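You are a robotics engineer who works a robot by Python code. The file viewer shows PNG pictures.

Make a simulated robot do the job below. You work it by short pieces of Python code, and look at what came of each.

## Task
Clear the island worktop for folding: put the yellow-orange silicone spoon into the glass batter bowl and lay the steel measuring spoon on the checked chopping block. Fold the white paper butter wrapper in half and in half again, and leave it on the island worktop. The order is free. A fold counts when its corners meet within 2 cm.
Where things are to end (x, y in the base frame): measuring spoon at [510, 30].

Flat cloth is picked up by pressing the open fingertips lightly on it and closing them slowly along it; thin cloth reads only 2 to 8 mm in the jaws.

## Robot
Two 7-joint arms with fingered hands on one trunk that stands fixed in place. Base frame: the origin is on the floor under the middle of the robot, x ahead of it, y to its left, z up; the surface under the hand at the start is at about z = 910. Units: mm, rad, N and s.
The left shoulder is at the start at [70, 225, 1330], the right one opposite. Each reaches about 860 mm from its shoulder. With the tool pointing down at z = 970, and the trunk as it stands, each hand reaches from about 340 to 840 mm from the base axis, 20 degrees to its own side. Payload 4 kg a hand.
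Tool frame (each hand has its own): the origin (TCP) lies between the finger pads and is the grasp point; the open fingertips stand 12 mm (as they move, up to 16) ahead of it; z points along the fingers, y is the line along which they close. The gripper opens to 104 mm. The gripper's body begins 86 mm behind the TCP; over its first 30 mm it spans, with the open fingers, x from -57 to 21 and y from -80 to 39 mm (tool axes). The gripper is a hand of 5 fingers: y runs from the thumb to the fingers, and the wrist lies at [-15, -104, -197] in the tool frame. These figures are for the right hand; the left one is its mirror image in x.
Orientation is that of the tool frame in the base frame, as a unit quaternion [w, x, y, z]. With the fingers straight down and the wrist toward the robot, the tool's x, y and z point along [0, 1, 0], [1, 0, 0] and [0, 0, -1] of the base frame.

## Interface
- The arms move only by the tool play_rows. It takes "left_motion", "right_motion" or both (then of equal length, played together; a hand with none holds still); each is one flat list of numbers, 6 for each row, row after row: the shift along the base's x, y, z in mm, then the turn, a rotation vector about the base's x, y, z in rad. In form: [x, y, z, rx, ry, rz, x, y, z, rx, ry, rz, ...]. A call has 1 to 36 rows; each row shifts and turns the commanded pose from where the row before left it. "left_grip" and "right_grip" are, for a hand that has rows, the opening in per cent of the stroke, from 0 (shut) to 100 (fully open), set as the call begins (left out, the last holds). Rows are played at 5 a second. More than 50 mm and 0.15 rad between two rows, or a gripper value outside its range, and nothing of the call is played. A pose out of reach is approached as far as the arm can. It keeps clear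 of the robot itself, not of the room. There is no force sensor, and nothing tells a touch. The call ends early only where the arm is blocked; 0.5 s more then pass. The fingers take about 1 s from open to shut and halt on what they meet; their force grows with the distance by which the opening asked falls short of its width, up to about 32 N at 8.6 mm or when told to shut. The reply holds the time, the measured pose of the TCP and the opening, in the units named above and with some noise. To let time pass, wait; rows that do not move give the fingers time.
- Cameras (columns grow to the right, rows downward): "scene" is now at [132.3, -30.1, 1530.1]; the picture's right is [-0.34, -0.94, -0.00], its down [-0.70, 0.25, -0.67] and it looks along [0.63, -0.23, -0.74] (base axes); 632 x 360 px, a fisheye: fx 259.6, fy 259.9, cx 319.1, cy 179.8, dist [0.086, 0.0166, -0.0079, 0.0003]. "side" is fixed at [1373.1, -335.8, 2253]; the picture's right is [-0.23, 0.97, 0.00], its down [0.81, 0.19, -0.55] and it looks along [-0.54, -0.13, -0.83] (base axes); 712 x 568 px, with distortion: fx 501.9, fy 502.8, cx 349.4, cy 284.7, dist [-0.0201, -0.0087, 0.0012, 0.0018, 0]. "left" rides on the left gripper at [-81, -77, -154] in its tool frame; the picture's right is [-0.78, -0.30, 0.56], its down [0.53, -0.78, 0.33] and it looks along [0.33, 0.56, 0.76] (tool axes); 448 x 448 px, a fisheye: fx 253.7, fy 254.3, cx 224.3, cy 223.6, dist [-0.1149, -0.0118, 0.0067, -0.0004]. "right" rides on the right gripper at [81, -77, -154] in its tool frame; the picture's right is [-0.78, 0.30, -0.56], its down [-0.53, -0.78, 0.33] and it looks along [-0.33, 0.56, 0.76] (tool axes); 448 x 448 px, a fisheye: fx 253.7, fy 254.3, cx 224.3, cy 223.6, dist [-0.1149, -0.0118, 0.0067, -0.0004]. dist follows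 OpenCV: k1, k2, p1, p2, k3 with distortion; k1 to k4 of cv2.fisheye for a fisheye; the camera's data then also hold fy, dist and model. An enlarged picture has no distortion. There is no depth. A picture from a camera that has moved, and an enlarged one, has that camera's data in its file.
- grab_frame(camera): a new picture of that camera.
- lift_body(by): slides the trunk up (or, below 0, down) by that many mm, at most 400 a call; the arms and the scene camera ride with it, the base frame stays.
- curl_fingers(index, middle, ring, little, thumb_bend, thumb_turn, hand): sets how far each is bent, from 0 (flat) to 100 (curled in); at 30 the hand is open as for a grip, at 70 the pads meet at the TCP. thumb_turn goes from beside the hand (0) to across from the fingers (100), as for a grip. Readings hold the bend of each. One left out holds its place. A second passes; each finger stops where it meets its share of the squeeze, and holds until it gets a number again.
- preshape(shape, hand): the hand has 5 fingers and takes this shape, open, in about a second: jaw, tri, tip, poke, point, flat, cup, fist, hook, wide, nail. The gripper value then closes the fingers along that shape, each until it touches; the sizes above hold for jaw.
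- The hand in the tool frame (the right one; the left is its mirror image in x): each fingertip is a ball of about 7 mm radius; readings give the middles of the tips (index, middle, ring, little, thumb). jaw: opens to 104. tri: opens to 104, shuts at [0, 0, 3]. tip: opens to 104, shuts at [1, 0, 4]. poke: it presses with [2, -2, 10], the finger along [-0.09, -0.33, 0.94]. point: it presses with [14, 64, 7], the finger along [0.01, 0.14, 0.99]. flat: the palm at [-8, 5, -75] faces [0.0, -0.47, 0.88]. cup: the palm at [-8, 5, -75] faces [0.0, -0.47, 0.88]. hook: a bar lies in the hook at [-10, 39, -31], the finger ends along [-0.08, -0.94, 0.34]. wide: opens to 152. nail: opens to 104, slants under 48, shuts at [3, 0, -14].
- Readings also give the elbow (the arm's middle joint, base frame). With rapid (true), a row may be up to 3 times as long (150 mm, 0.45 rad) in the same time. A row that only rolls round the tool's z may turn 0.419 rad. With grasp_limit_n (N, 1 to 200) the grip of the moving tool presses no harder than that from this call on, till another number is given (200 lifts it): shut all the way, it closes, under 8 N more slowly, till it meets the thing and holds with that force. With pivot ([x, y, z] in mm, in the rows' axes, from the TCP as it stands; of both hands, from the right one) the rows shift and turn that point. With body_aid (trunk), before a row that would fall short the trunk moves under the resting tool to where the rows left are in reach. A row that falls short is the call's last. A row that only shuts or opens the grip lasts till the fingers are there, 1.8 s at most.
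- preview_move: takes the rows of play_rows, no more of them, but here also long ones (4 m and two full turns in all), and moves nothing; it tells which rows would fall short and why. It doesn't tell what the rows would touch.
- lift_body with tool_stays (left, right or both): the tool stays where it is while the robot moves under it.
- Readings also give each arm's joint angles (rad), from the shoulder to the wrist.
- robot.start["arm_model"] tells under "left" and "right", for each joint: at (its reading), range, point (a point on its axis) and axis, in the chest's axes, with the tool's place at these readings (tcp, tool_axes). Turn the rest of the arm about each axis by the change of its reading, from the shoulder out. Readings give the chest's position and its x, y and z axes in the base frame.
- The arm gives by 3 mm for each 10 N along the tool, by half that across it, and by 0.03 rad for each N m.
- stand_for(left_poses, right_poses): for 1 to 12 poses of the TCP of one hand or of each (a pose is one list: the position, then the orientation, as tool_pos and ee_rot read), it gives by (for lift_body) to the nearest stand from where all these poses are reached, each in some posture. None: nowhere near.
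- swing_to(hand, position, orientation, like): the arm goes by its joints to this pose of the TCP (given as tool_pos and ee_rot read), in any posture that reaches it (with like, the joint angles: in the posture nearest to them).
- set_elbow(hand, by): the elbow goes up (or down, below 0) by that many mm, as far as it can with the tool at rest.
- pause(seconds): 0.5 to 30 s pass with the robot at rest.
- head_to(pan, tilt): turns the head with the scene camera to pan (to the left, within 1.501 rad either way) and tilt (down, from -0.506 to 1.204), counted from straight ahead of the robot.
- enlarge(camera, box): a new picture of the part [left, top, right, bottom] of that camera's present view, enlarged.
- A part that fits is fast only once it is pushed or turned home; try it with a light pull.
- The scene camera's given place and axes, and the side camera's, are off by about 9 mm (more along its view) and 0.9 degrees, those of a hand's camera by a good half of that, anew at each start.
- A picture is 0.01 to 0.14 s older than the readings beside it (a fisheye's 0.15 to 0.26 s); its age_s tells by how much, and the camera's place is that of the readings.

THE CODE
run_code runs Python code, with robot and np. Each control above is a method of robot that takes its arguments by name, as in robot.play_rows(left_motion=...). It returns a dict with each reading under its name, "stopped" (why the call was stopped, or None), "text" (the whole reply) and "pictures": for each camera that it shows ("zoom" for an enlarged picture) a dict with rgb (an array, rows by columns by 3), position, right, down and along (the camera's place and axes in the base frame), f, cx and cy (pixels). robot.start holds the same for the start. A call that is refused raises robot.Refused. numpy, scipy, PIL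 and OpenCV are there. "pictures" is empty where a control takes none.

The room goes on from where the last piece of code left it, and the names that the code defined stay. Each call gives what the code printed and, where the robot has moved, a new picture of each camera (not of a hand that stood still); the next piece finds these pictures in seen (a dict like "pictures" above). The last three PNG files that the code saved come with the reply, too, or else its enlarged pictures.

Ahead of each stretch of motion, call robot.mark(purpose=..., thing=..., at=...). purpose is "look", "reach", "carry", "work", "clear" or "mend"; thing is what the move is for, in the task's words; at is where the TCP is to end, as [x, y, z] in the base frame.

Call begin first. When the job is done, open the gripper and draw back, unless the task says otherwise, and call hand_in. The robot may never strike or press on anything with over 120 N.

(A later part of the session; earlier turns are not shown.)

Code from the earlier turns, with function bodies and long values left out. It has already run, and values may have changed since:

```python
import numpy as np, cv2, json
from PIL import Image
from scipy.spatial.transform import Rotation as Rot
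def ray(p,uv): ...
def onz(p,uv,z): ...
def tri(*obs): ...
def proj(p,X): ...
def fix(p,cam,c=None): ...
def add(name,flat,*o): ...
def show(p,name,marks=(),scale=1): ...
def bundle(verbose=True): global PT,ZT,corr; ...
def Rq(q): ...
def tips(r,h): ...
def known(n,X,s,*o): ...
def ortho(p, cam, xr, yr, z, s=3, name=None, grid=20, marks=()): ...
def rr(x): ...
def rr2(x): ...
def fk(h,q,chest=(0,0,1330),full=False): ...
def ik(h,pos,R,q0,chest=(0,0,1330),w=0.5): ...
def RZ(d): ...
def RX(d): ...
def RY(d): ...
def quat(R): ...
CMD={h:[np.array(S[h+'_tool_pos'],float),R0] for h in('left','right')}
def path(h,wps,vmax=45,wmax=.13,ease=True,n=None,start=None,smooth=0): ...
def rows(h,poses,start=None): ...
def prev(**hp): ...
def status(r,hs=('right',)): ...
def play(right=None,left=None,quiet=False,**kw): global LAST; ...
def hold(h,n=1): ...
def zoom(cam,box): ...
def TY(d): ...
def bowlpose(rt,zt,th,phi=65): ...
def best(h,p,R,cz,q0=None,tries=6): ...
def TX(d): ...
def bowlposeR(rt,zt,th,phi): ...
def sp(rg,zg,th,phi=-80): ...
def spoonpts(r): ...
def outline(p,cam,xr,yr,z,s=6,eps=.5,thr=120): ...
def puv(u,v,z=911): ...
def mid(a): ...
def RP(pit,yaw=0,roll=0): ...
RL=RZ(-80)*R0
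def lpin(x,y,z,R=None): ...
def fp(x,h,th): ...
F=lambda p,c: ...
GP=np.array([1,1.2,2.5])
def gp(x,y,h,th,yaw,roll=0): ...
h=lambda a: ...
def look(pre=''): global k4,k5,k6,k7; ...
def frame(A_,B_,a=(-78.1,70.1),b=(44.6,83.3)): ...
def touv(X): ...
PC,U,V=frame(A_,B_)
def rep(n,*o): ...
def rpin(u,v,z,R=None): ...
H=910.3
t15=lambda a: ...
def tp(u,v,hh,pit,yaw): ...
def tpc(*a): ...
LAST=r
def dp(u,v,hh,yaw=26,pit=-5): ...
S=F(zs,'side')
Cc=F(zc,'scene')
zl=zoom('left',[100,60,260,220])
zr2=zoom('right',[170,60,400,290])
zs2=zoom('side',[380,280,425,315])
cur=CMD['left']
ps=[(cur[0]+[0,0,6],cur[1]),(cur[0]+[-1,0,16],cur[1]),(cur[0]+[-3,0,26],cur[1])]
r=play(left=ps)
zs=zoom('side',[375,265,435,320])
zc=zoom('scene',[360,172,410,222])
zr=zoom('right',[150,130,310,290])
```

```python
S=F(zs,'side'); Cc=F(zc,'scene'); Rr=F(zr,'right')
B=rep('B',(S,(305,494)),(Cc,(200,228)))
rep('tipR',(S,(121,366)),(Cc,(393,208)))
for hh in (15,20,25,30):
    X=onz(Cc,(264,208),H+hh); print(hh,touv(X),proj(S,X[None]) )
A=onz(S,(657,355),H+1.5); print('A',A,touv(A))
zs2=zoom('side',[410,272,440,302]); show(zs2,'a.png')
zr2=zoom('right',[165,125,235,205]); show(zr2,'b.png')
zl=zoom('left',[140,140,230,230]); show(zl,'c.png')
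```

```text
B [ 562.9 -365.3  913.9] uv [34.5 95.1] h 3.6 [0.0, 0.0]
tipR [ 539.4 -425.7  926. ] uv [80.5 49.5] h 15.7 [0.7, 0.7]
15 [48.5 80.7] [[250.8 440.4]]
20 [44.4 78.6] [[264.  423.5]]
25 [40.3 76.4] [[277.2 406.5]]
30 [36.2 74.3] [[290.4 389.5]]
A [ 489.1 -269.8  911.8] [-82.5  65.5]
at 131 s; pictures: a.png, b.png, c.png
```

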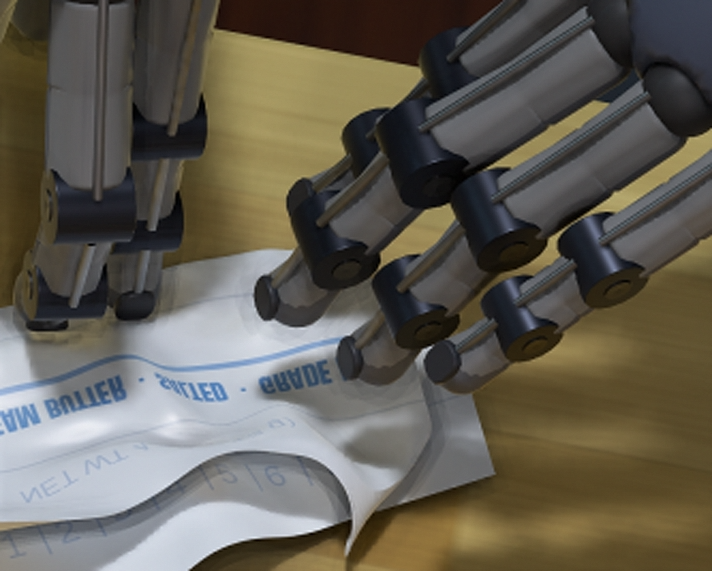

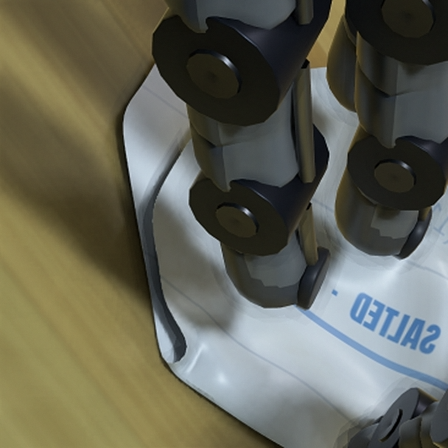

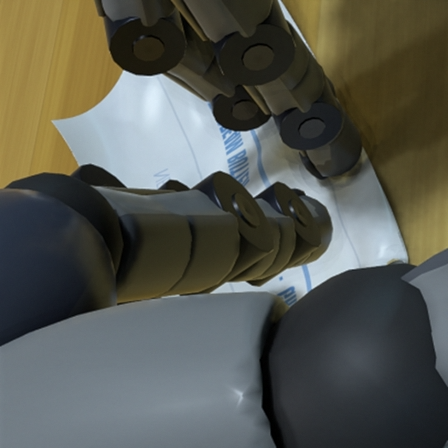

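```python
PCo,Uo,Vo=PC.copy(),U.copy(),V.copy()
PC,U,V=frame(A,B); print(PC,np.degrees(np.arctan2(V[1],V[0])))
print('A',touv(A),'B',touv(B))
for px in [(118,277),(180,267),(240,259),(300,250),(335,243),(440,213),(480,206),(515,203)]:
    print(px,touv(onz(S,px,H+3)))
Lf=F(zl,'left')
C=rep('C',(Cc,(264,208)),(Lf,(52,121)))
print(np.linalg.norm(B-C))
S2=F(zs2,'side')
for nm,px in [('prot',(349,565)),('Dish',(431,425)),('A',(495,473))]:
    print(nm,[touv(onz(S2,px,H+hh)) for hh in (2,6,10)])
ortho(zs,'side',(400,600),(-480,-240),H+4,s=3.5,name='a.png')
ortho(zc,'scene',(400,600),(-480,-240),H+4,s=3.5,name='b.png');
```

```text
[ 469.4 -371.9] 31.558009505674015
A [-76.7  70.2] B [43.2 83.2]
(118, 277) [68.9 -6.7]
(180, 267) [49.6 -4.2]
(240, 259) [31.1 -1.1]
(300, 250) [12.4  1.6]
(335, 243) [1.3 2.6]
(440, 213) [-33.6   2.5]
(480, 206) [-46.3   4. ]
(515, 203) [-57.    6.4]
C [ 547.2 -376.9  936.8] uv [44.9 63.7] h 26.5 [0.3, 0.3]
30.122306542699466
prot [array([-39.6,  81.5]), array([-38.2,  83.6]), array([-36.7,  85.7])]
Dish [array([-69. ,  55.7]), array([-67.4,  57.9]), array([-65.9,  60.1])]
A [array([-76.7,  70.6]), array([-75.2,  72.7]), array([-73.6,  74.8])]
at 131 s; pictures: a.png, b.png
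```

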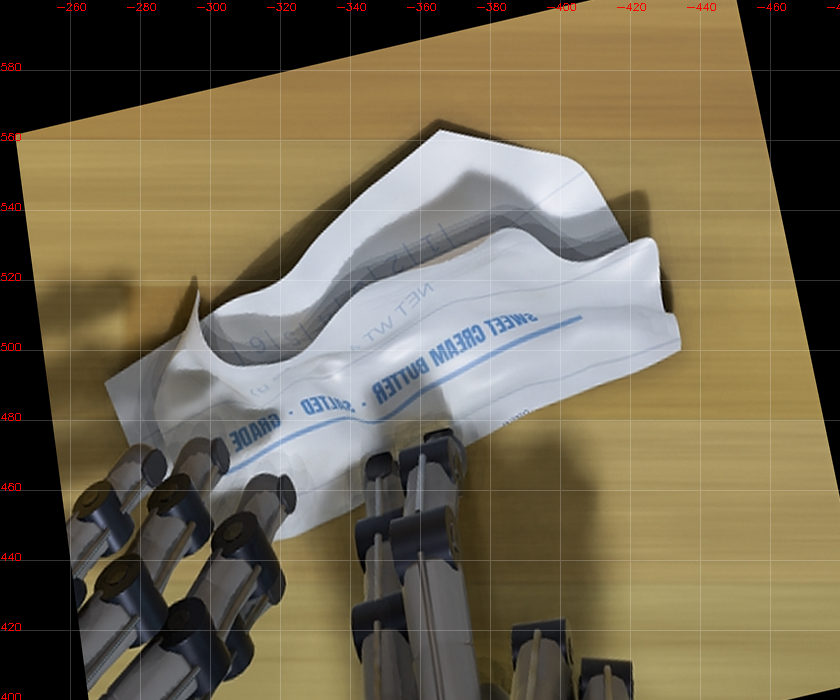

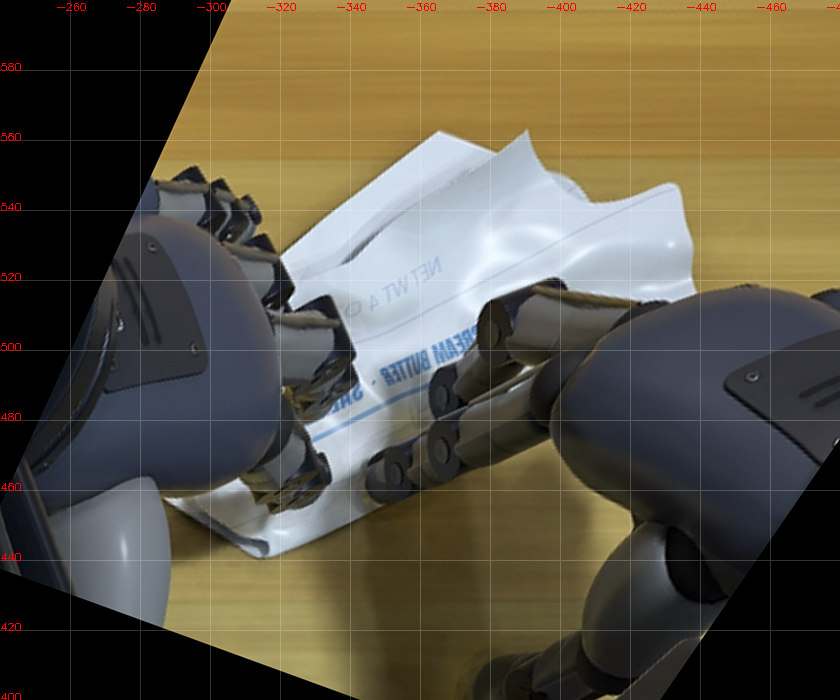

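```python
T=tips(LAST,'left'); print([touv(t) for t in T[:3]],T[:3,2])
LT=np.array(LAST['left_fingertips'])[:3]
def level(R,P):
    Q=R.apply(P); n=np.cross(Q[1]-Q[0],Q[2]-Q[0]); n/=np.linalg.norm(n); n*=np.sign(n[2])
    ax=np.cross(n,[0,0,1]); return Rot.from_rotvec(ax/np.linalg.norm(ax)*np.arcsin(np.linalg.norm(ax)))*R
RL3=level(CMD['left'][1],LT); print(np.degrees((RL3*CMD['left'][1].inv()).as_rotvec()), RL3.apply(LT))
def lp3(u,v,hh,R,i=1): return puv(u,v,H+hh)-R.apply(LT[i]),R
ps=[lp3(-40,38,33,RL3),lp3(-28,38,31,RL3),lp3(-26,38,22,RL3),lp3(-26,38,12,RL3),lp3(-26,38,4.3,RL3)]
print([ (touv(ps[-1][0]+RL3.apply(t)),(ps[-1][0]+RL3.apply(t))) for t in LT])
prev(left=ps);
```

```text
[array([-60.5,  13.9]), array([-45.9,  30.9]), array([-55.1,  52.8])] [937.7 938.3 941.8]
[-8.2  2.6  0. ] [[ 26.2 -74.4  17.1]
 [ 48.4 -77.9  17.1]
 [ 62.2 -58.3  17.1]]
[(array([-40.5,  20.9]), array([ 466.1, -326.5,  914.6])), (array([-26.,  38.]), array([ 488.2, -329.9,  914.6])), (array([-35.4,  60.1]), array([ 502.1, -310.3,  914.6]))]
every row is in reach
left fingertips at the last pose, as now bent (base frame): [[466.0, -326.0, 914.0], [489.0, -329.0, 915.0], [502.0, -311.0, 914.0], [518.0, -291.0, 935.0], [324.0, -248.0, 986.0]]
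at 131 s; pictures: scene, side
```

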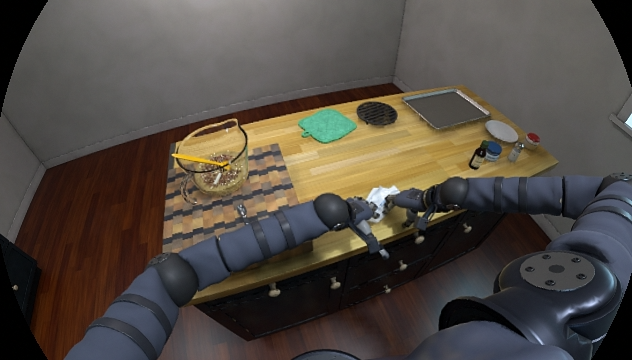

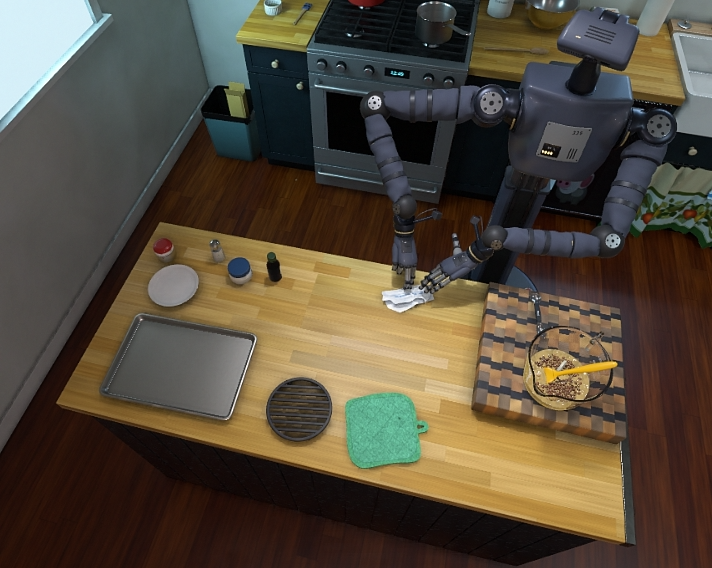

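```python
ps=[lp3(-38,35,34,Rot.from_rotvec(.5*(RL3*CMD['left'][1].inv()).as_rotvec())*CMD['left'][1]),lp3(-26,38,33,RL3),lp3(-24,38,25,RL3),lp3(-25.5,38,17,RL3),lp3(-27.5,38,10,RL3),lp3(-29,38,4.3,RL3),lp3(-29,38,4.3,RL3)]
robot.mark(purpose='work',thing='butter wrapper',at=[float(v) for v in ps[-1][0]])
r=play(left=ps)
T=tips(r,'left'); print([touv(t) for t in T[:3]],T[:3,2])
zs=zoom('side',[375,265,435,320]); zc=zoom('scene',[360,172,410,222]); zr=zoom('right',[150,130,310,290])
show(zs,'a.png'); show(zc,'b.png'); show(zr,'c.png')
```

```text
t 133.0 stopped None chest [-1.4, -0.2, 1329.6]
left [438.9, -248.9, 898.4] err [0.6 0.6 0.9] rot [-0.4 -0.2 -0. ] w 161.9 bend [14.0, 9.0, 14.0, 4.0, 5.0, 3.0]
   q [0.897, -0.099, -1.52, 1.227, 0.735, -0.705, 0.319] elbow [324.6, 173.6, 1131.0]
   tips [[-9.3, 80.3, -9.0], [10.6, 92.6, -8.1], [30.0, 82.0, -11.2], [52.3, 73.0, -32.4], [-107.8, -43.0, -87.8]]
[array([-43.6,  21.1]), array([-29.1,  39.5]), array([-37.7,  60.1])] [917.3 916.8 917.5]
at 133 s; pictures: scene, left, side, a.png, b.png, c.png
```

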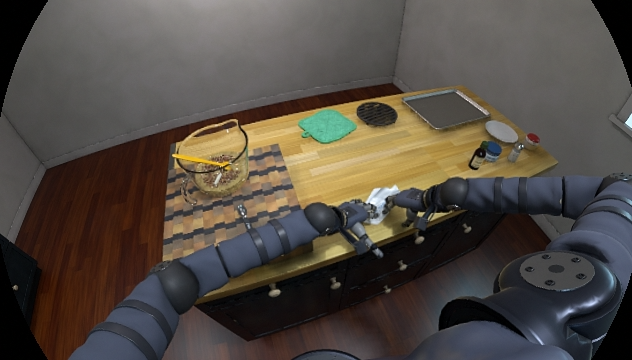

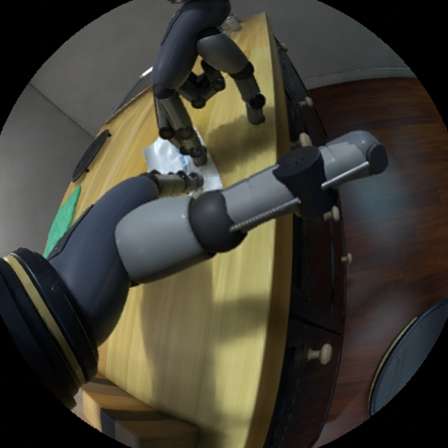

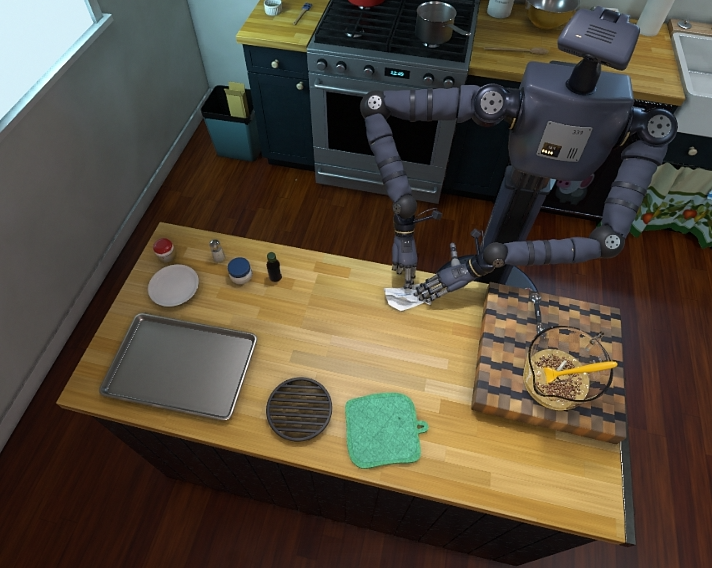

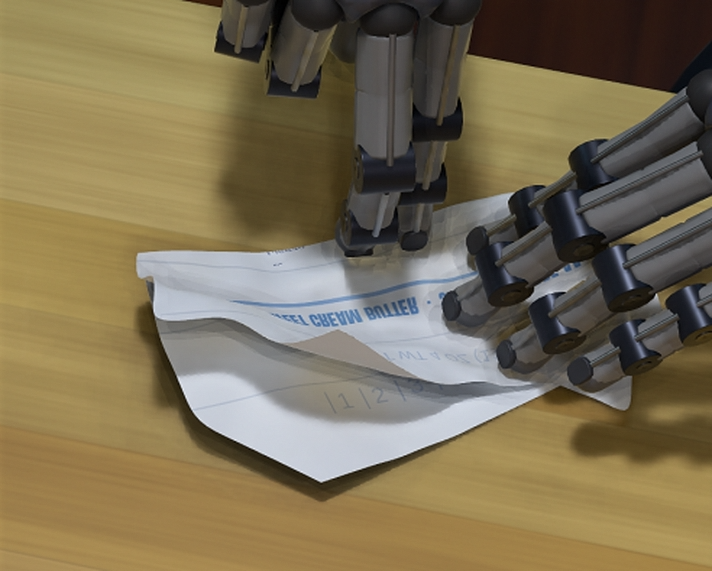

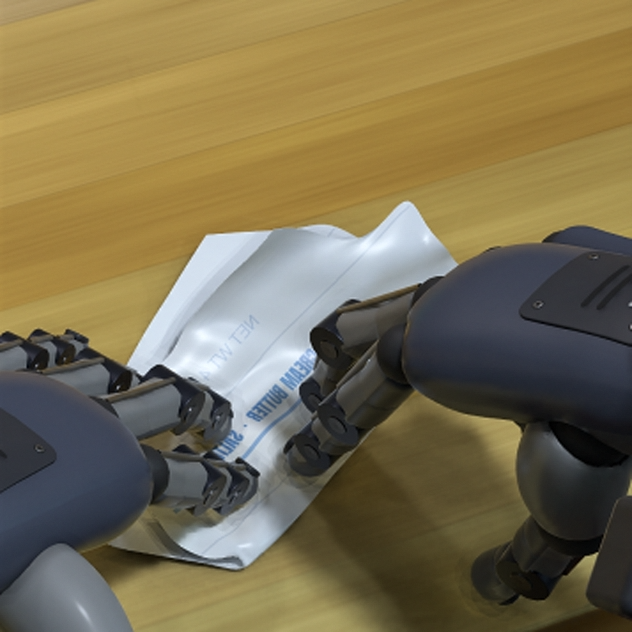

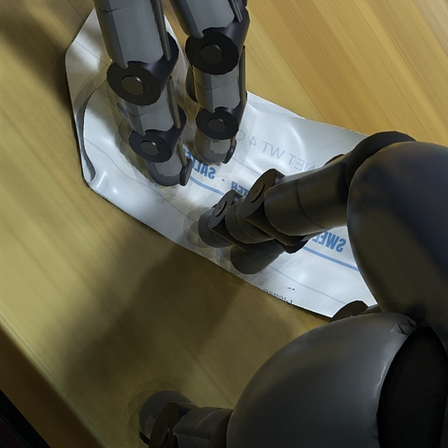

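```python
print('RL',RL.as_matrix().round(2))
print([touv(t) for t in tips(LAST,'right')[:2]])
S=F(zs,'side'); Cc=F(zc,'scene'); Rr=F(zr,'right')
B=rep('B',(S,(323,482)),(Cc,(205,234)))
rep('tipR',(S,(157,316)),(Cc,(407,201)))
rep('C',(S,(338,330)),(Cc,(275,229)))
for px in [(90,188),(66,55),(96,10)]: print('lower left edge',touv(onz(Rr,px,H+2)))
for px in [(84,130),(90,95),(105,82)]: print('flap left edge',touv(onz(Rr,px,H+6)))
print('prot',touv(onz(S,(628,410),H+4)))
```

```text
RL [[ 1.   0.2  0. ]
 [ 0.2 -1.   0. ]
 [ 0.   0.  -1. ]]
[array([-21.8,   6.9]), array([-6.6,  3.6])]
B [ 559.  -362.4  917.8] uv [38.8 81.3] h 7.5 [1.9, 1.9]
tipR [ 529.9 -419.1  944. ] uv [71.8 26.9] h 33.7 [1.1, 1.1]
C [ 528.1 -366.1  952.8] uv [25.7 53. ] h 42.5 [1.5, 1.5]
lower left edge [-66.8   1.2]
lower left edge [-86.9  41.3]
lower left edge [-82.6  64.5]
flap left edge [-75.2  16.4]
flap left edge [-76.7  29.1]
flap left edge [-73.4  36.6]
prot [-59.6  86.7]
at 133 s; pictures: none, as the robot has not moved
```

```python
cur=CMD['right']
ps=[(cur[0]+[0,0,10],cur[1]), dp(-2,2,28,yaw=19), dp(18,2,35,yaw=16), dp(33,3,35,yaw=13)]
robot.mark(purpose='work',thing='butter wrapper',at=[float(v) for v in dp(33,4,6,yaw=13)[0]])
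r=play(right=ps)
zs=zoom('side',[375,265,435,320]); zc=zoom('scene',[360,172,410,222]); zr=zoom('right',[150,130,310,290])
show(zs,'a.png'); show(zc,'b.png'); show(zr,'c.png')
```

```text
t 134.6 stopped None chest [-1.1, -0.6, 1329.5]
right [433.3, -407.8, 953.7] err [1.8 0.1 0.1] rot [0.2 0.1 0.1] w 52.8 bend [31.0, 30.0, 95.0, 96.0, 71.0, 100.0]
   q [0.857, 1.506, -1.395, 1.962, 0.972, -0.59, 0.501] elbow [104.9, -553.2, 1307.1]
   tips [[5.6, 57.5, 2.9], [-10.6, 60.3, 3.6], [-25.1, -6.5, -56.0], [-35.3, -8.5, -62.4], [-0.5, -9.6, 3.4]]
at 135 s; pictures: scene, right, side, a.png, b.png, c.png
```

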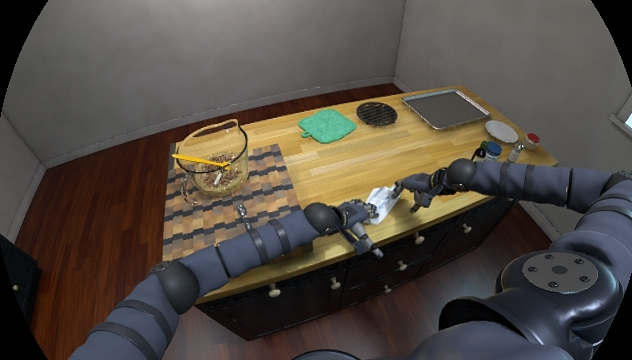

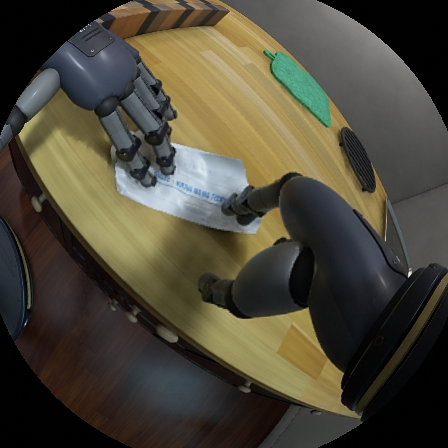

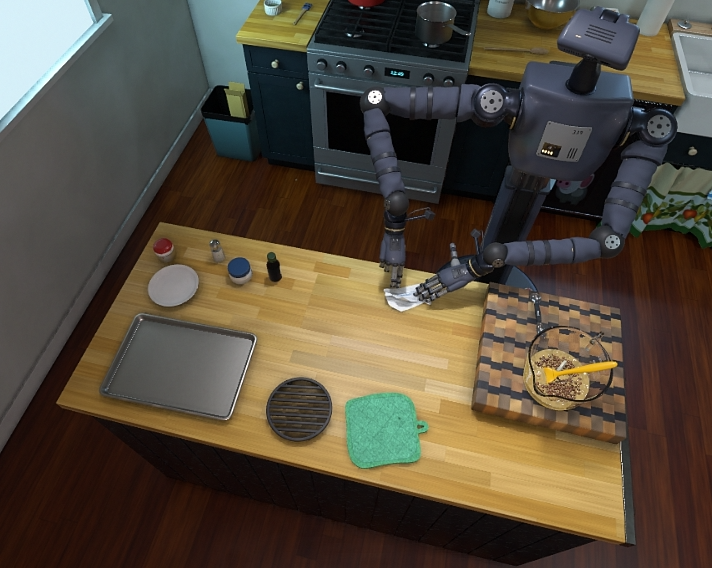

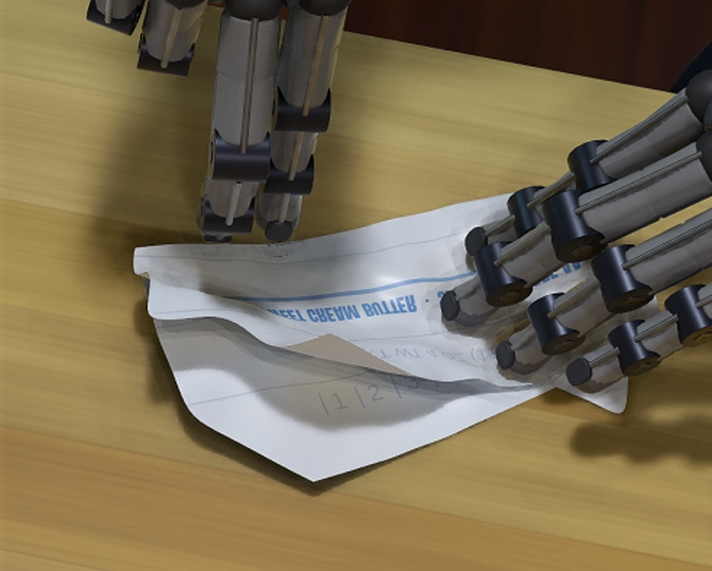

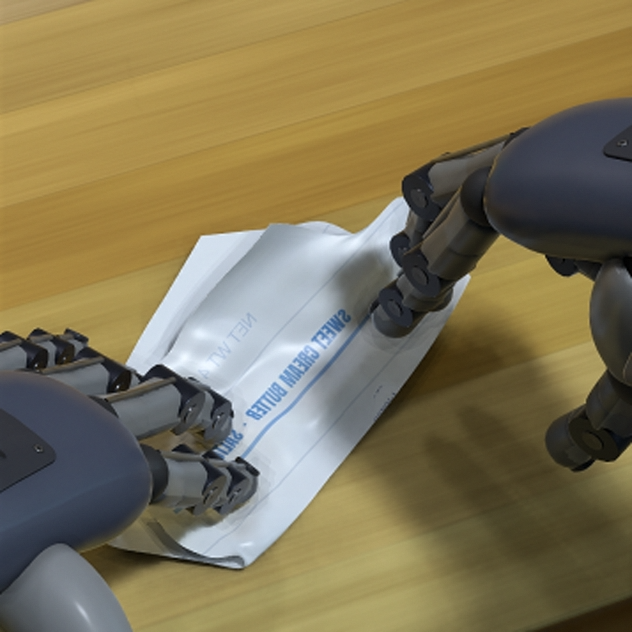

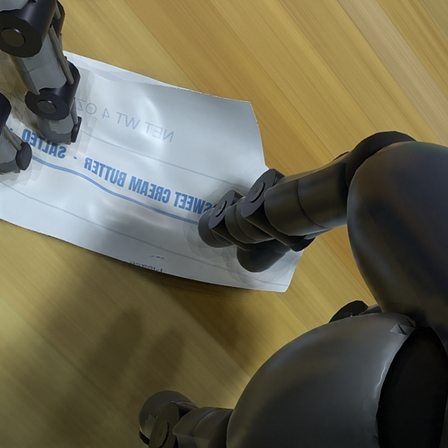

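```python
S=F(zs,'side'); Cc=F(zc,'scene'); Rr=F(zr,'right')
rep('foldR',(S,(135,248)),(Cc,(470,276)),(Rr,(286,292)))
rep('mark',(Cc,(378,394)),(Rr,(157,257)))
rep('txt',(Cc,(383,414)),(Rr,(147,271)))
rep('C',(S,(331,334)),(Cc,(271,224)),(Rr,(250,101)))
rep('B',(S,(314,482)),(Cc,(200,235)))
print([touv(t) for t in tips(LAST,'right')[:2]])
```

```text
foldR [ 501.1 -430.   933.1] uv [66.  -3.4] h 22.8 [0.2, 0.2, 0.4]
mark [ 480.8 -387.2  914.3] uv [18.9  1.7] h 4.0 [0.6, 0.6]
txt [ 478.6 -389.7  905.2] uv [20.  -1.5] h -5.1 [0.8, 0.8]
C [ 530.5 -367.3  953. ] uv [28.  54.4] h 42.7 [0.8, 0.6, 0.6]
B [ 559.7 -363.4  916.4] uv [39.9 81.4] h 6.1 [0.0, 0.0]
[array([24.4,  6.3]), array([40.7,  3.8])]
at 135 s; pictures: none, as the robot has not moved
```

```python
ps=[dp(33,5,25,yaw=13),dp(34,5,16,yaw=13),dp(35,5,9.5,yaw=13),dp(35.5,5,5.6,yaw=13),dp(35.5,5,5.6,yaw=13)]
r=play(right=ps)
print([touv(t) for t in tips(r,'right')[:2]], tips(r,'right')[:2,2])
zs=zoom('side',[375,265,435,320]); zc=zoom('scene',[360,172,410,222]); zr=zoom('right',[150,130,310,290])
show(zs,'a.png'); show(zc,'b.png'); show(zr,'c.png')
```

```text
t 135.8 stopped None chest [-1.5, -0.4, 1329.6]
right [437.2, -409.0, 925.3] err [2.7 0.  1.1] rot [ 0.1 -0.4  0.3] w 52.6 bend [31.0, 30.0, 95.0, 96.0, 71.0, 100.0]
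   q [0.812, 1.456, -1.414, 1.899, 0.901, -0.532, 0.543] elbow [114.5, -549.5, 1293.4]
   tips [[5.6, 57.5, 2.9], [-10.6, 60.3, 3.6], [-25.1, -6.5, -56.0], [-35.3, -8.5, -62.4], [-0.5, -9.6, 3.4]]
[array([27.4,  9. ]), array([43.6,  6.6])] [917.5 917.3]
at 136 s; pictures: scene, right, side, a.png, b.png, c.png
```

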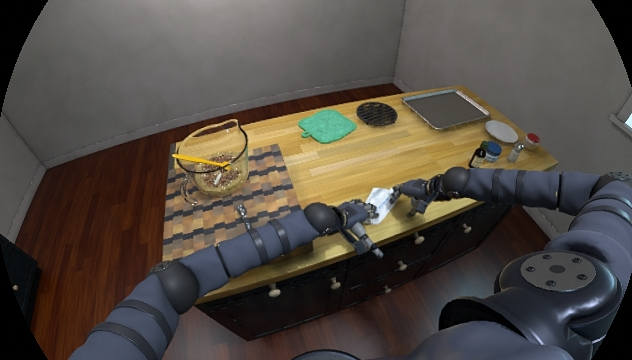

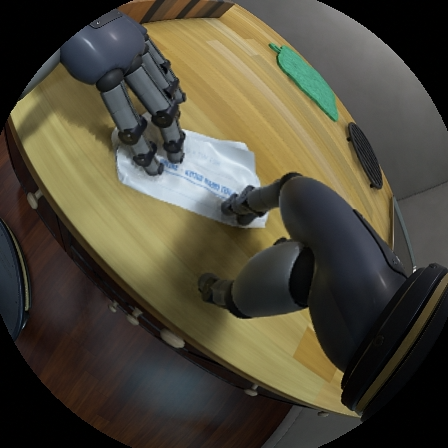

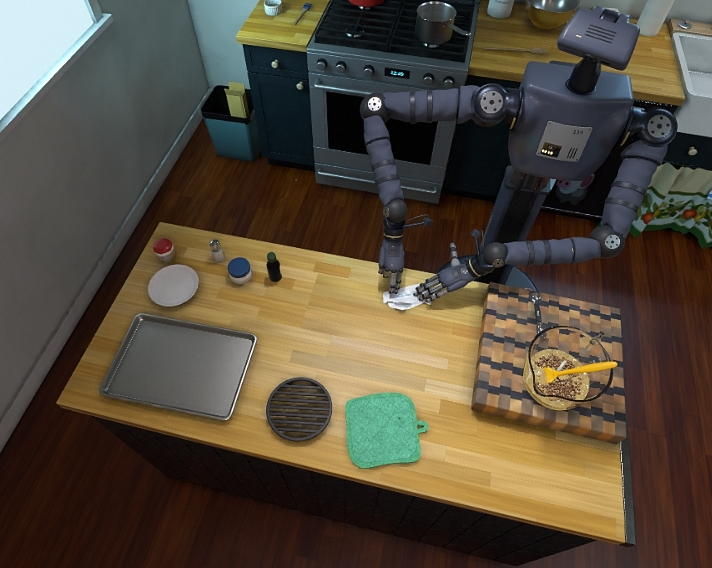

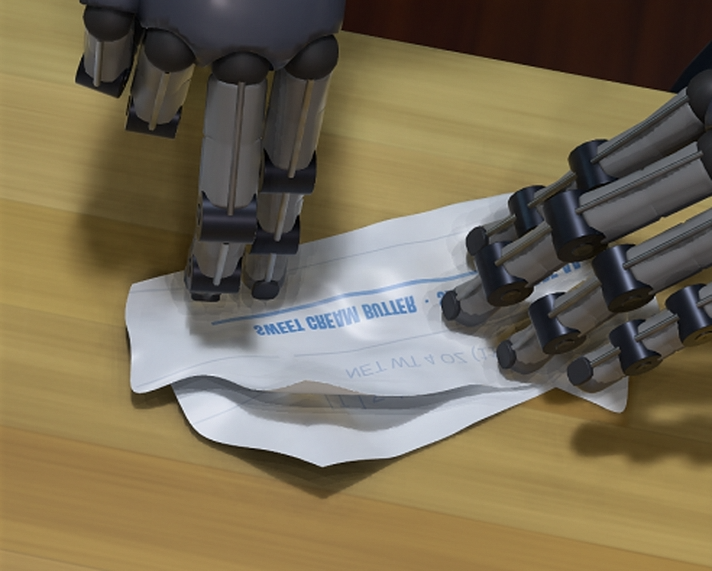

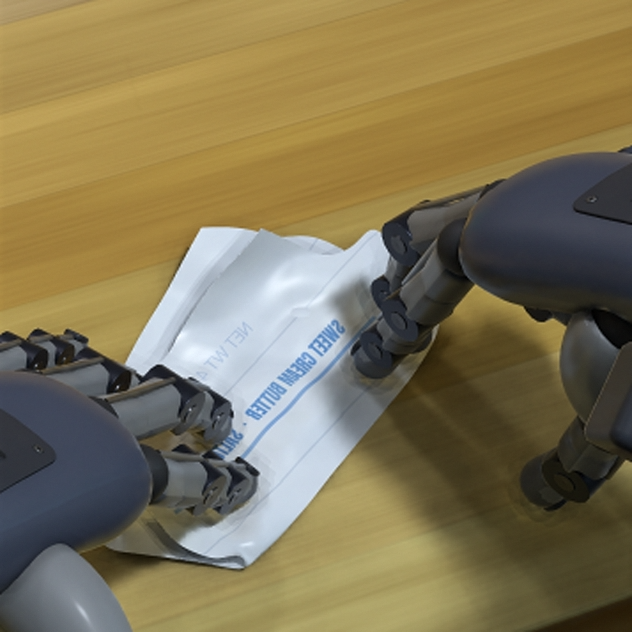

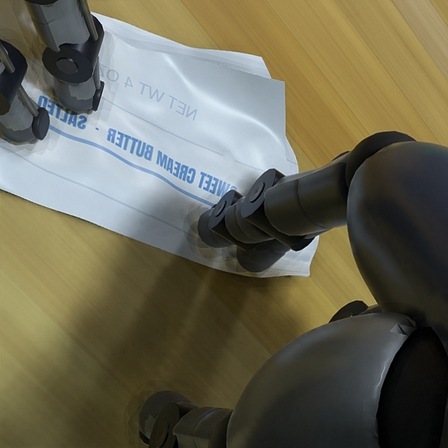

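```python
S=F(zs,'side'); Cc=F(zc,'scene'); Rr=F(zr,'right')
B=rep('B',(S,(324,467)),(Cc,(200,227)),(Rr,(260,56)))
C=rep('C',(S,(309,379)),(Cc,(262,229)),(Rr,(284,81)))
print('BC',np.linalg.norm(B-C))
rep('foldR',(S,(132,285)),(Rr,(310,276)))
rep('tipR',(S,(131,391)),(Cc,(374,229)))
for px in [(0,190),(60,209),(120,234),(200,265),(240,276)]: print('fold',touv(onz(Rr,px,H+3)))
# capsule model, right hand tool frame
KN=np.array([[12,-5,-95],[-7,-3,-97],[-26,-6,-97],[-45,-12,-100.]])
def caps(h,pose,tp_,elbow=None):
    p,R=pose; m=np.array([-1,1,1.]) if h=='left' else np.ones(3); out=[]
    tp_=np.array(tp_,float)*m
    for i in range(4):
        k=KN[i]; t=tp_[i]; d=t-k; L=np.linalg.norm(d); b=np.sqrt(max((128/2)**2-(L/2)**2,0))*.75
        n=np.array([0,d[2],-d[1]]); n/=np.linalg.norm(n); mid=(k+t)/2+b*n
        out+=[('f%d'%i,k,mid,11),('f%dt'%i,mid,t,9)]
    tb=np.array([10,-62,-128.]); t=tp_[4]; mid=(tb+t)/2+[0,-16,6]
    out+=[('th',tb,mid,20),('tht',mid,t,10)]
    W=np.array([-15,-104,-197.])
    out+=[('palm',KN[0]+[-8,-8,-8],W,22),('palm2',KN[3]+[8,-8,-8],W,22),('cam',np.array([81,-77,-154.]),np.array([88,-90,-172.]),22),('stalk',np.array([88,-90,-172.]),W,8)]
    o=[(n,p+R.apply(a*m),p+R.apply(b*m),r) for n,a,b,r in out]
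    if elbow is not None: o.append(('arm',p+R.apply(W*m),np.array(elbow,float),38))
    return o
def segd(a,b,c,d):
    t=np.linspace(0,1,15)[:,None]; P=a+t*(b-a); Q=c+t*(d-c)
    return np.linalg.norm(P[:,None]-Q[None],axis=2).min()
def clear(cr,cl,n=3):
    o=sorted([(round(segd(a,b,c,d)-r-s),n1,n2) for n1,a,b,r in cr for n2,c,d,s in cl]); return o[:n]
cr=caps('right',CMD['right'],LAST['right_fingertips'],LAST['right_elbow']); cl=caps('left',CMD['left'],LAST['left_fingertips'],LAST['left_elbow'])
print(clear(cr,cl))
z=zoom('side',[360,190,500,320]); Z=F(z,'side'); im=np.ascontiguousarray(z['rgb']).copy()
for n,a,b,r_ in cr+cl:
    uv=proj(Z,np.array([a,b])).astype(int); cv2.line(im,tuple(map(int,uv[0])),tuple(map(int,uv[1])),(255,0,0),1)
Image.fromarray(im).save('a.png')
z=zoom('scene',[320,150,470,280]); Z=F(z,'scene'); im=np.ascontiguousarray(z['rgb']).copy()
for n,a,b,r_ in cr+cl:
    if n=='arm': continue
    uv=proj(Z,np.array([a,b])).astype(int); cv2.line(im,tuple(map(int,uv[0])),tuple(map(int,uv[1])),(255,0,0),1)
Image.fromarray(im).save('b.png')
```

```text
B [ 558.2 -361.2  923.6] uv [37.3 81.2] h 13.3 [0.1, 0.4, 0.3]
C [ 539.  -371.1  939.9] uv [35.6 59.7] h 29.6 [0.7, 0.8, 0.6]
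BC 27.077743337740788
foldR [ 506.5 -429.2  921. ] uv [68.2  1.6] h 10.7 [0.3, 0.3]
tipR [ 541.3 -421.8  916.4] uv [80.1 35.1] h 6.1 [0.6, 0.6]
fold [-43.4  -1.2]
fold [-25.3  -1. ]
fold [-5.  -2.7]
fold [25.6 -4.4]
fold [42.6 -3.8]
[(46, 'f0t', 'f1t'), (52, 'f0t', 'f0t'), (61, 'f1t', 'f1t')]
at 136 s; pictures: a.png, b.png
```

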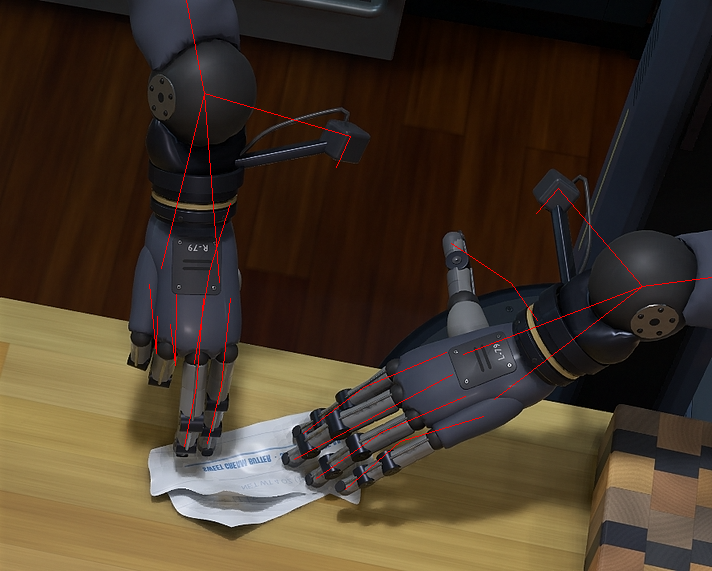

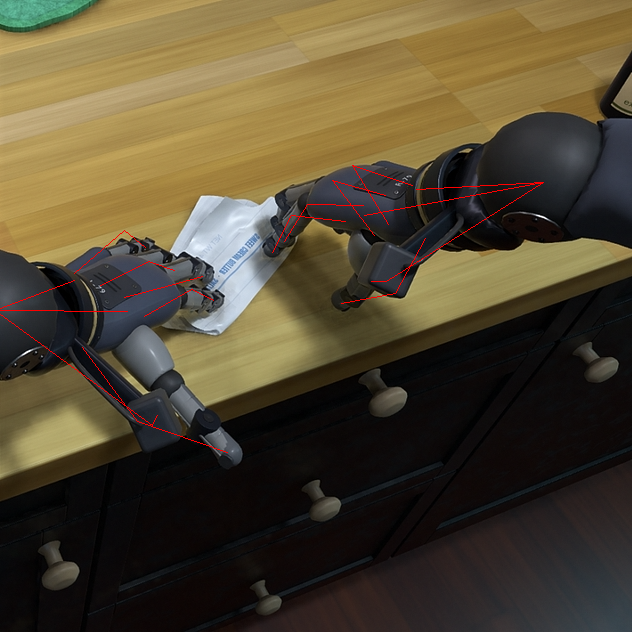

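```python
KN=np.array([[12,20,-70],[-7,22,-72],[-26,18,-73],[-45,10,-78.]])
def caps(h,pose,tp_,elbow=None):
    p,R=pose; m=np.array([-1,1,1.]) if h=='left' else np.ones(3); out=[]
    tp_=np.array(tp_,float)*m
    for i in range(4):
        k=KN[i]; t=tp_[i]; d=t-k; L=np.linalg.norm(d); b=np.sqrt(max((92/2)**2-(L/2)**2,0))*.8
        n=np.array([0,d[2],-d[1]]); n/=np.linalg.norm(n); mid=(k+t)/2+b*n
        out+=[('f%d'%i,k,mid,11),('f%dt'%i,mid,t,9)]
    tb=np.array([12,-35,-105.]); t=tp_[4]; mid=(tb+t)/2+([0,-14,0] if t[0]<50 else [0,0,0])
    out+=[('th',tb,mid,19),('tht',mid,t,10)]
    W=np.array([-15,-104,-197.])
    out+=[('palm',KN[0]+[-8,-8,-8],W,22),('palm2',KN[3]+[8,-8,-8],W,22),('cam',np.array([81,-77,-154.]),np.array([86,-86,-166.]),20),('stalk',np.array([86,-86,-166.]),np.array([0,-70,-160.]),8)]
    o=[(n,p+R.apply(a*m),p+R.apply(b*m),r) for n,a,b,r in out]
    if elbow is not None: o.append(('arm',p+R.apply(W*m),np.array(elbow,float),38))
    return o
X0,Y0=434.,-345.
st=lambda s,t,hh: np.array([X0+s,Y0+t,H+hh])
def lps(s,t,hh,yaw,i=0):
    R=RZ(yaw+65)*RL3; return st(s,t,hh)-R.apply(LT[i]),R
def rp2(s,t,hh,th,psi=22,pt=None):
    R=RY(th)*RZ(psi)*RP(90); return st(s,t,hh)-R.apply(GP if pt is None else pt),R
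for yaw in (-80,-90,-100):
    for s,t in((-3.5,30),(68,52)):
        p,R=lps(s,t,5,yaw); print(yaw,s,best('left',p,R,1330,tries=2))
TIPS=[[2,8,3],[-7,-5,-50],[-25,-6,-56],[-35,-8,-62],[0,-6,2]]
LTf=np.array(robot.start['left_fingertips']); LTf=np.array([[-8.6,79.9,-7.9],[10.0,92.4,-7.6],[30.8,80.7,-10.1],[52.3,73.0,-32.4],[-107.8,-43.0,-87.8]])
q=None
for phi,th in((0,25),(30,45),(60,70),(90,95),(135,100),(175,100)):
    s=-8.5-50*np.cos(np.radians(phi)); hh=1+50*np.sin(np.radians(phi))
    P=rp2(s,48,hh,th); print(phi,best('right',*P,1330,tries=3))
    for L in (lps(-3.5,30,5,-90),lps(68,52,5,-90)): print('    ',clear(caps('right',P,TIPS),caps('left',L,LTf)))
```

```text
-80 -3.5 e 0.0 marg 0.33 q [0.92, -0.07, -1.5, 1.21, 1.09, -0.7, -0.16] elbow [ 331.  183. 1132.] wrist [ 428. -108. 1082.]
-80 68 e 0.0 marg 0.30 q [1.0, -0.1, -1.49, 0.96, 1.43, -0.68, -0.51] elbow [ 346.  173. 1156.] wrist [ 499.  -86. 1082.]
-90 -3.5 e 0.0 marg 0.28 q [0.97, -0.12, -1.51, 1.05, 1.43, -0.73, -0.58] elbow [ 339.  166. 1147.] wrist [ 464. -111. 1082.]
-90 68 e 0.1 marg 0.21 q [1.04, -0.2, -1.47, 0.71, 1.73, -0.8, -0.95] elbow [ 347.  142. 1170.] wrist [ 535.  -89. 1082.]
-100 -3.5 e 0.1 marg 0.18 q [1.01, -0.22, -1.5, 0.81, 1.7, -0.85, -0.98] elbow [ 340.  135. 1163.] wrist [ 499. -120. 1082.]
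-100 68 e 4.2 marg 0.01 q [1.1, -0.39, -1.52, 0.27, 2.04, -0.97, -1.39] elbow [ 335.   81. 1196.] wrist [ 565.  -95. 1083.]
0 e 0.0 marg 0.77 q [-0.23, 1.04, -0.94, 1.58, 1.05, 1.24, -0.13] elbow [  40. -501. 1150.] wrist [ 168. -387.  891.]
     [(36, 'f0t', 'f0t'), (42, 'tht', 'f0t'), (43, 'f0t', 'f0')]
     [(106, 'f0t', 'f0t'), (111, 'tht', 'f0t'), (112, 'f0t', 'f0')]
30 e 0.0 marg 0.57 q [-0.13, 1.33, -1.06, 1.94, 1.46, 0.95, -0.27] elbow [  67. -541. 1233.] wrist [ 181. -387.  988.]
     [(25, 'f0t', 'f0'), (26, 'f0t', 'f0t'), (35, 'tht', 'f0t')]
     [(98, 'f0t', 'f0t'), (99, 'f0t', 'f0'), (106, 'f0', 'f0')]
60 e 0.0 marg 0.36 q [0.36, 1.52, -1.32, 2.16, 2.19, 0.49, -0.58] elbow [  87. -554. 1299.] wrist [ 240. -387. 1087.]
     [(5, 'f0t', 'f0'), (7, 'f0t', 'f0t'), (17, 'tht', 'f0')]
     [(77, 'f0', 'f0'), (77, 'f0t', 'f0'), (79, 'f0', 'f0t')]
90 e 0.0 marg 0.44 q [0.34, 1.42, -0.88, 2.07, 0.97, -0.53, 0.95] elbow [ 103. -549. 1275.] wrist [ 336. -387. 1149.]
     [(-10, 'f0t', 'f0'), (-8, 'f0t', 'f0t'), (-3, 'tht', 'f0')]
     [(44, 'f0', 'f0'), (46, 'f0', 'f0t'), (46, 'f0t', 'f0')]
135 e 0.0 marg 0.61 q [0.54, 1.29, -0.99, 1.91, 1.16, -0.68, 0.77] elbow [ 136. -537. 1243.] wrist [ 388. -387. 1141.]
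     [(-14, 'f0t', 'f2t'), (-10, 'f0t', 'f2'), (-10, 'tht', 'f1')]
     [(17, 'f0t', 'f0'), (17, 'f0t', 'f0t'), (19, 'f0', 'f0')]
175 e 0.0 marg 0.72 q [0.58, 1.21, -1.07, 1.8, 1.15, -0.63, 0.73] elbow [ 150. -528. 1225.] wrist [ 402. -387. 1111.]
     [(-13, 'tht', 'f2t'), (-7, 'f0t', 'f3t'), (-6, 'tht', 'f1t')]
     [(-5, 'f0t', 'f0t'), (1, 'f0', 'f1t'), (2, 'f0t', 'f1t')]
at 136 s; pictures: none, as the robot has not moved
```

```python
cur=CMD['left']
tg=lps(-3.5,95,62,-90)
robot.mark(purpose='clear',thing='butter wrapper',at=[float(v) for v in tg[0]])
ps=[(cur[0]+[0,0,7],cur[1]),(cur[0]+[0,2,22],cur[1])]
ps+=path('left',[((ps[-1][0]+tg[0])/2+[0,0,10],RZ(-10)*RL3),tg],vmax=30,wmax=.13,start=ps[-1])
r=play(left=ps)
zs=zoom('side',[375,265,435,320]); zc=zoom('scene',[360,172,410,222]); zr=zoom('right',[100,120,280,300])
show(zs,'a.png'); show(zc,'b.png'); show(zr,'c.png')
```

```text
t 137.6 stopped None chest [0.4, 1.2, 1329.7]
left [438.0, -170.6, 954.9] err [-0.2  0.9 -0.3] rot [-0.  -0.1 -0. ] w 161.5 bend [14.0, 10.0, 14.0, 4.0, 5.0, 3.0]
   q [1.072, 0.126, -1.504, 1.412, 1.41, -0.792, -0.407] elbow [361.1, 244.7, 1173.5]
   tips [[-8.8, 79.9, -8.1], [11.4, 91.5, -7.9], [30.3, 82.6, -10.4], [52.3, 73.0, -32.4], [-107.8, -43.0, -87.8]]
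at 138 s; pictures: scene, left, side, a.png, b.png, c.png
```

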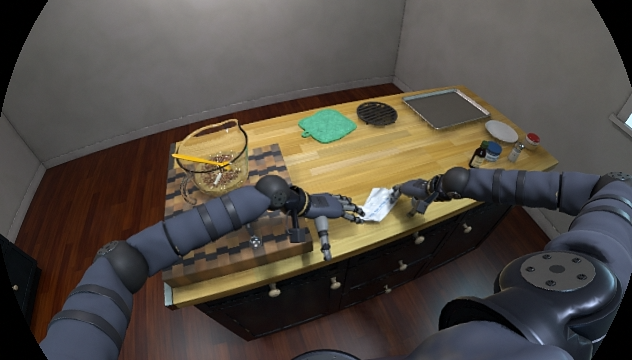

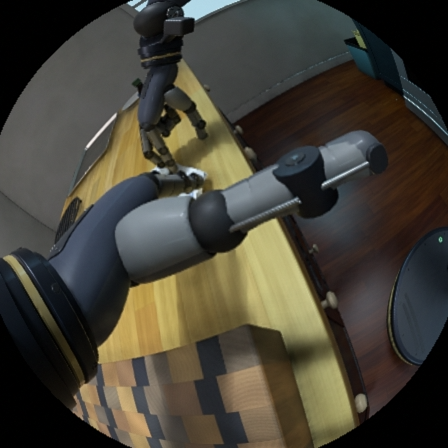

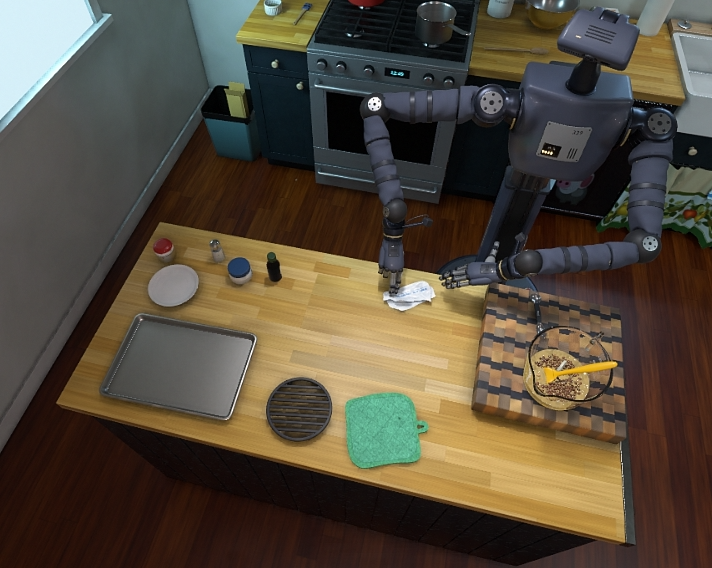

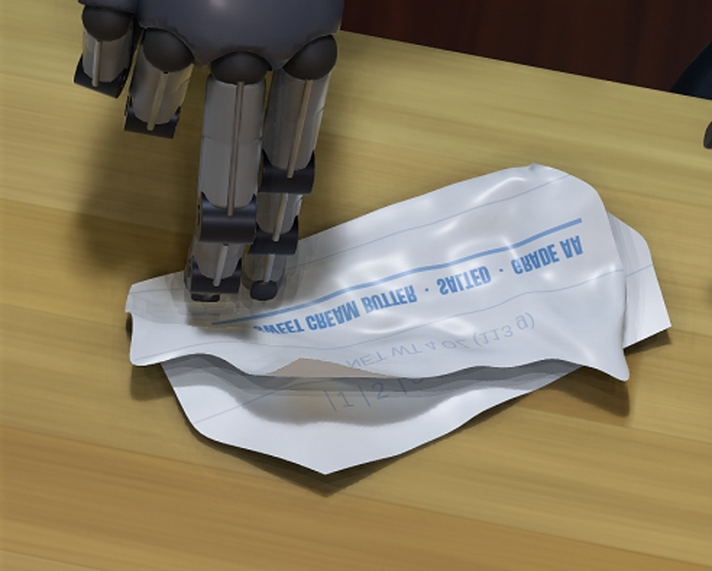

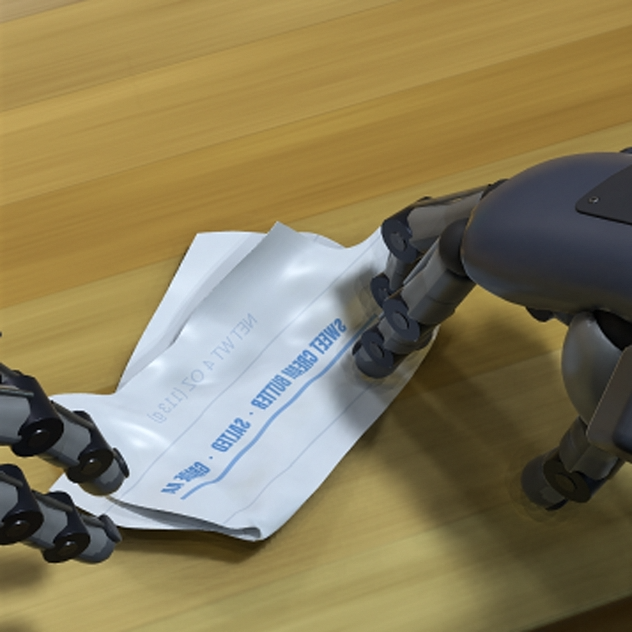

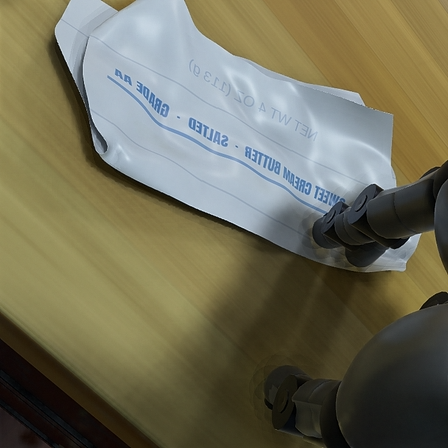

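```python
S=F(zs,'side'); Cc=F(zc,'scene'); Rr=F(zr,'right')
B=rep('B',(S,(326,474)),(Cc,(196,233)),(Rr,(358,93)))
C=rep('C',(S,(300,358)),(Cc,(276,221)),(Rr,(394,114)))
print('BC',np.linalg.norm(B-C))
zr2=zoom('right',[110,100,190,195]); show(zr2,'a.png',scale=1.5)
zs2=zoom('side',[415,278,440,303]); show(zs2,'b.png')
zc2=zoom('scene',[360,198,385,218]); show(zc2,'c.png')
```

```text
B [ 558.4 -360.3  920.3] uv [36.7 81.9] h 10.0 [0.2, 0.9, 0.9]
C [ 536.2 -374.2  945.6] uv [36.9 55.7] h 35.3 [0.2, 1.1, 1.1]
BC 36.42759583016555
at 138 s; pictures: a.png, b.png, c.png
```

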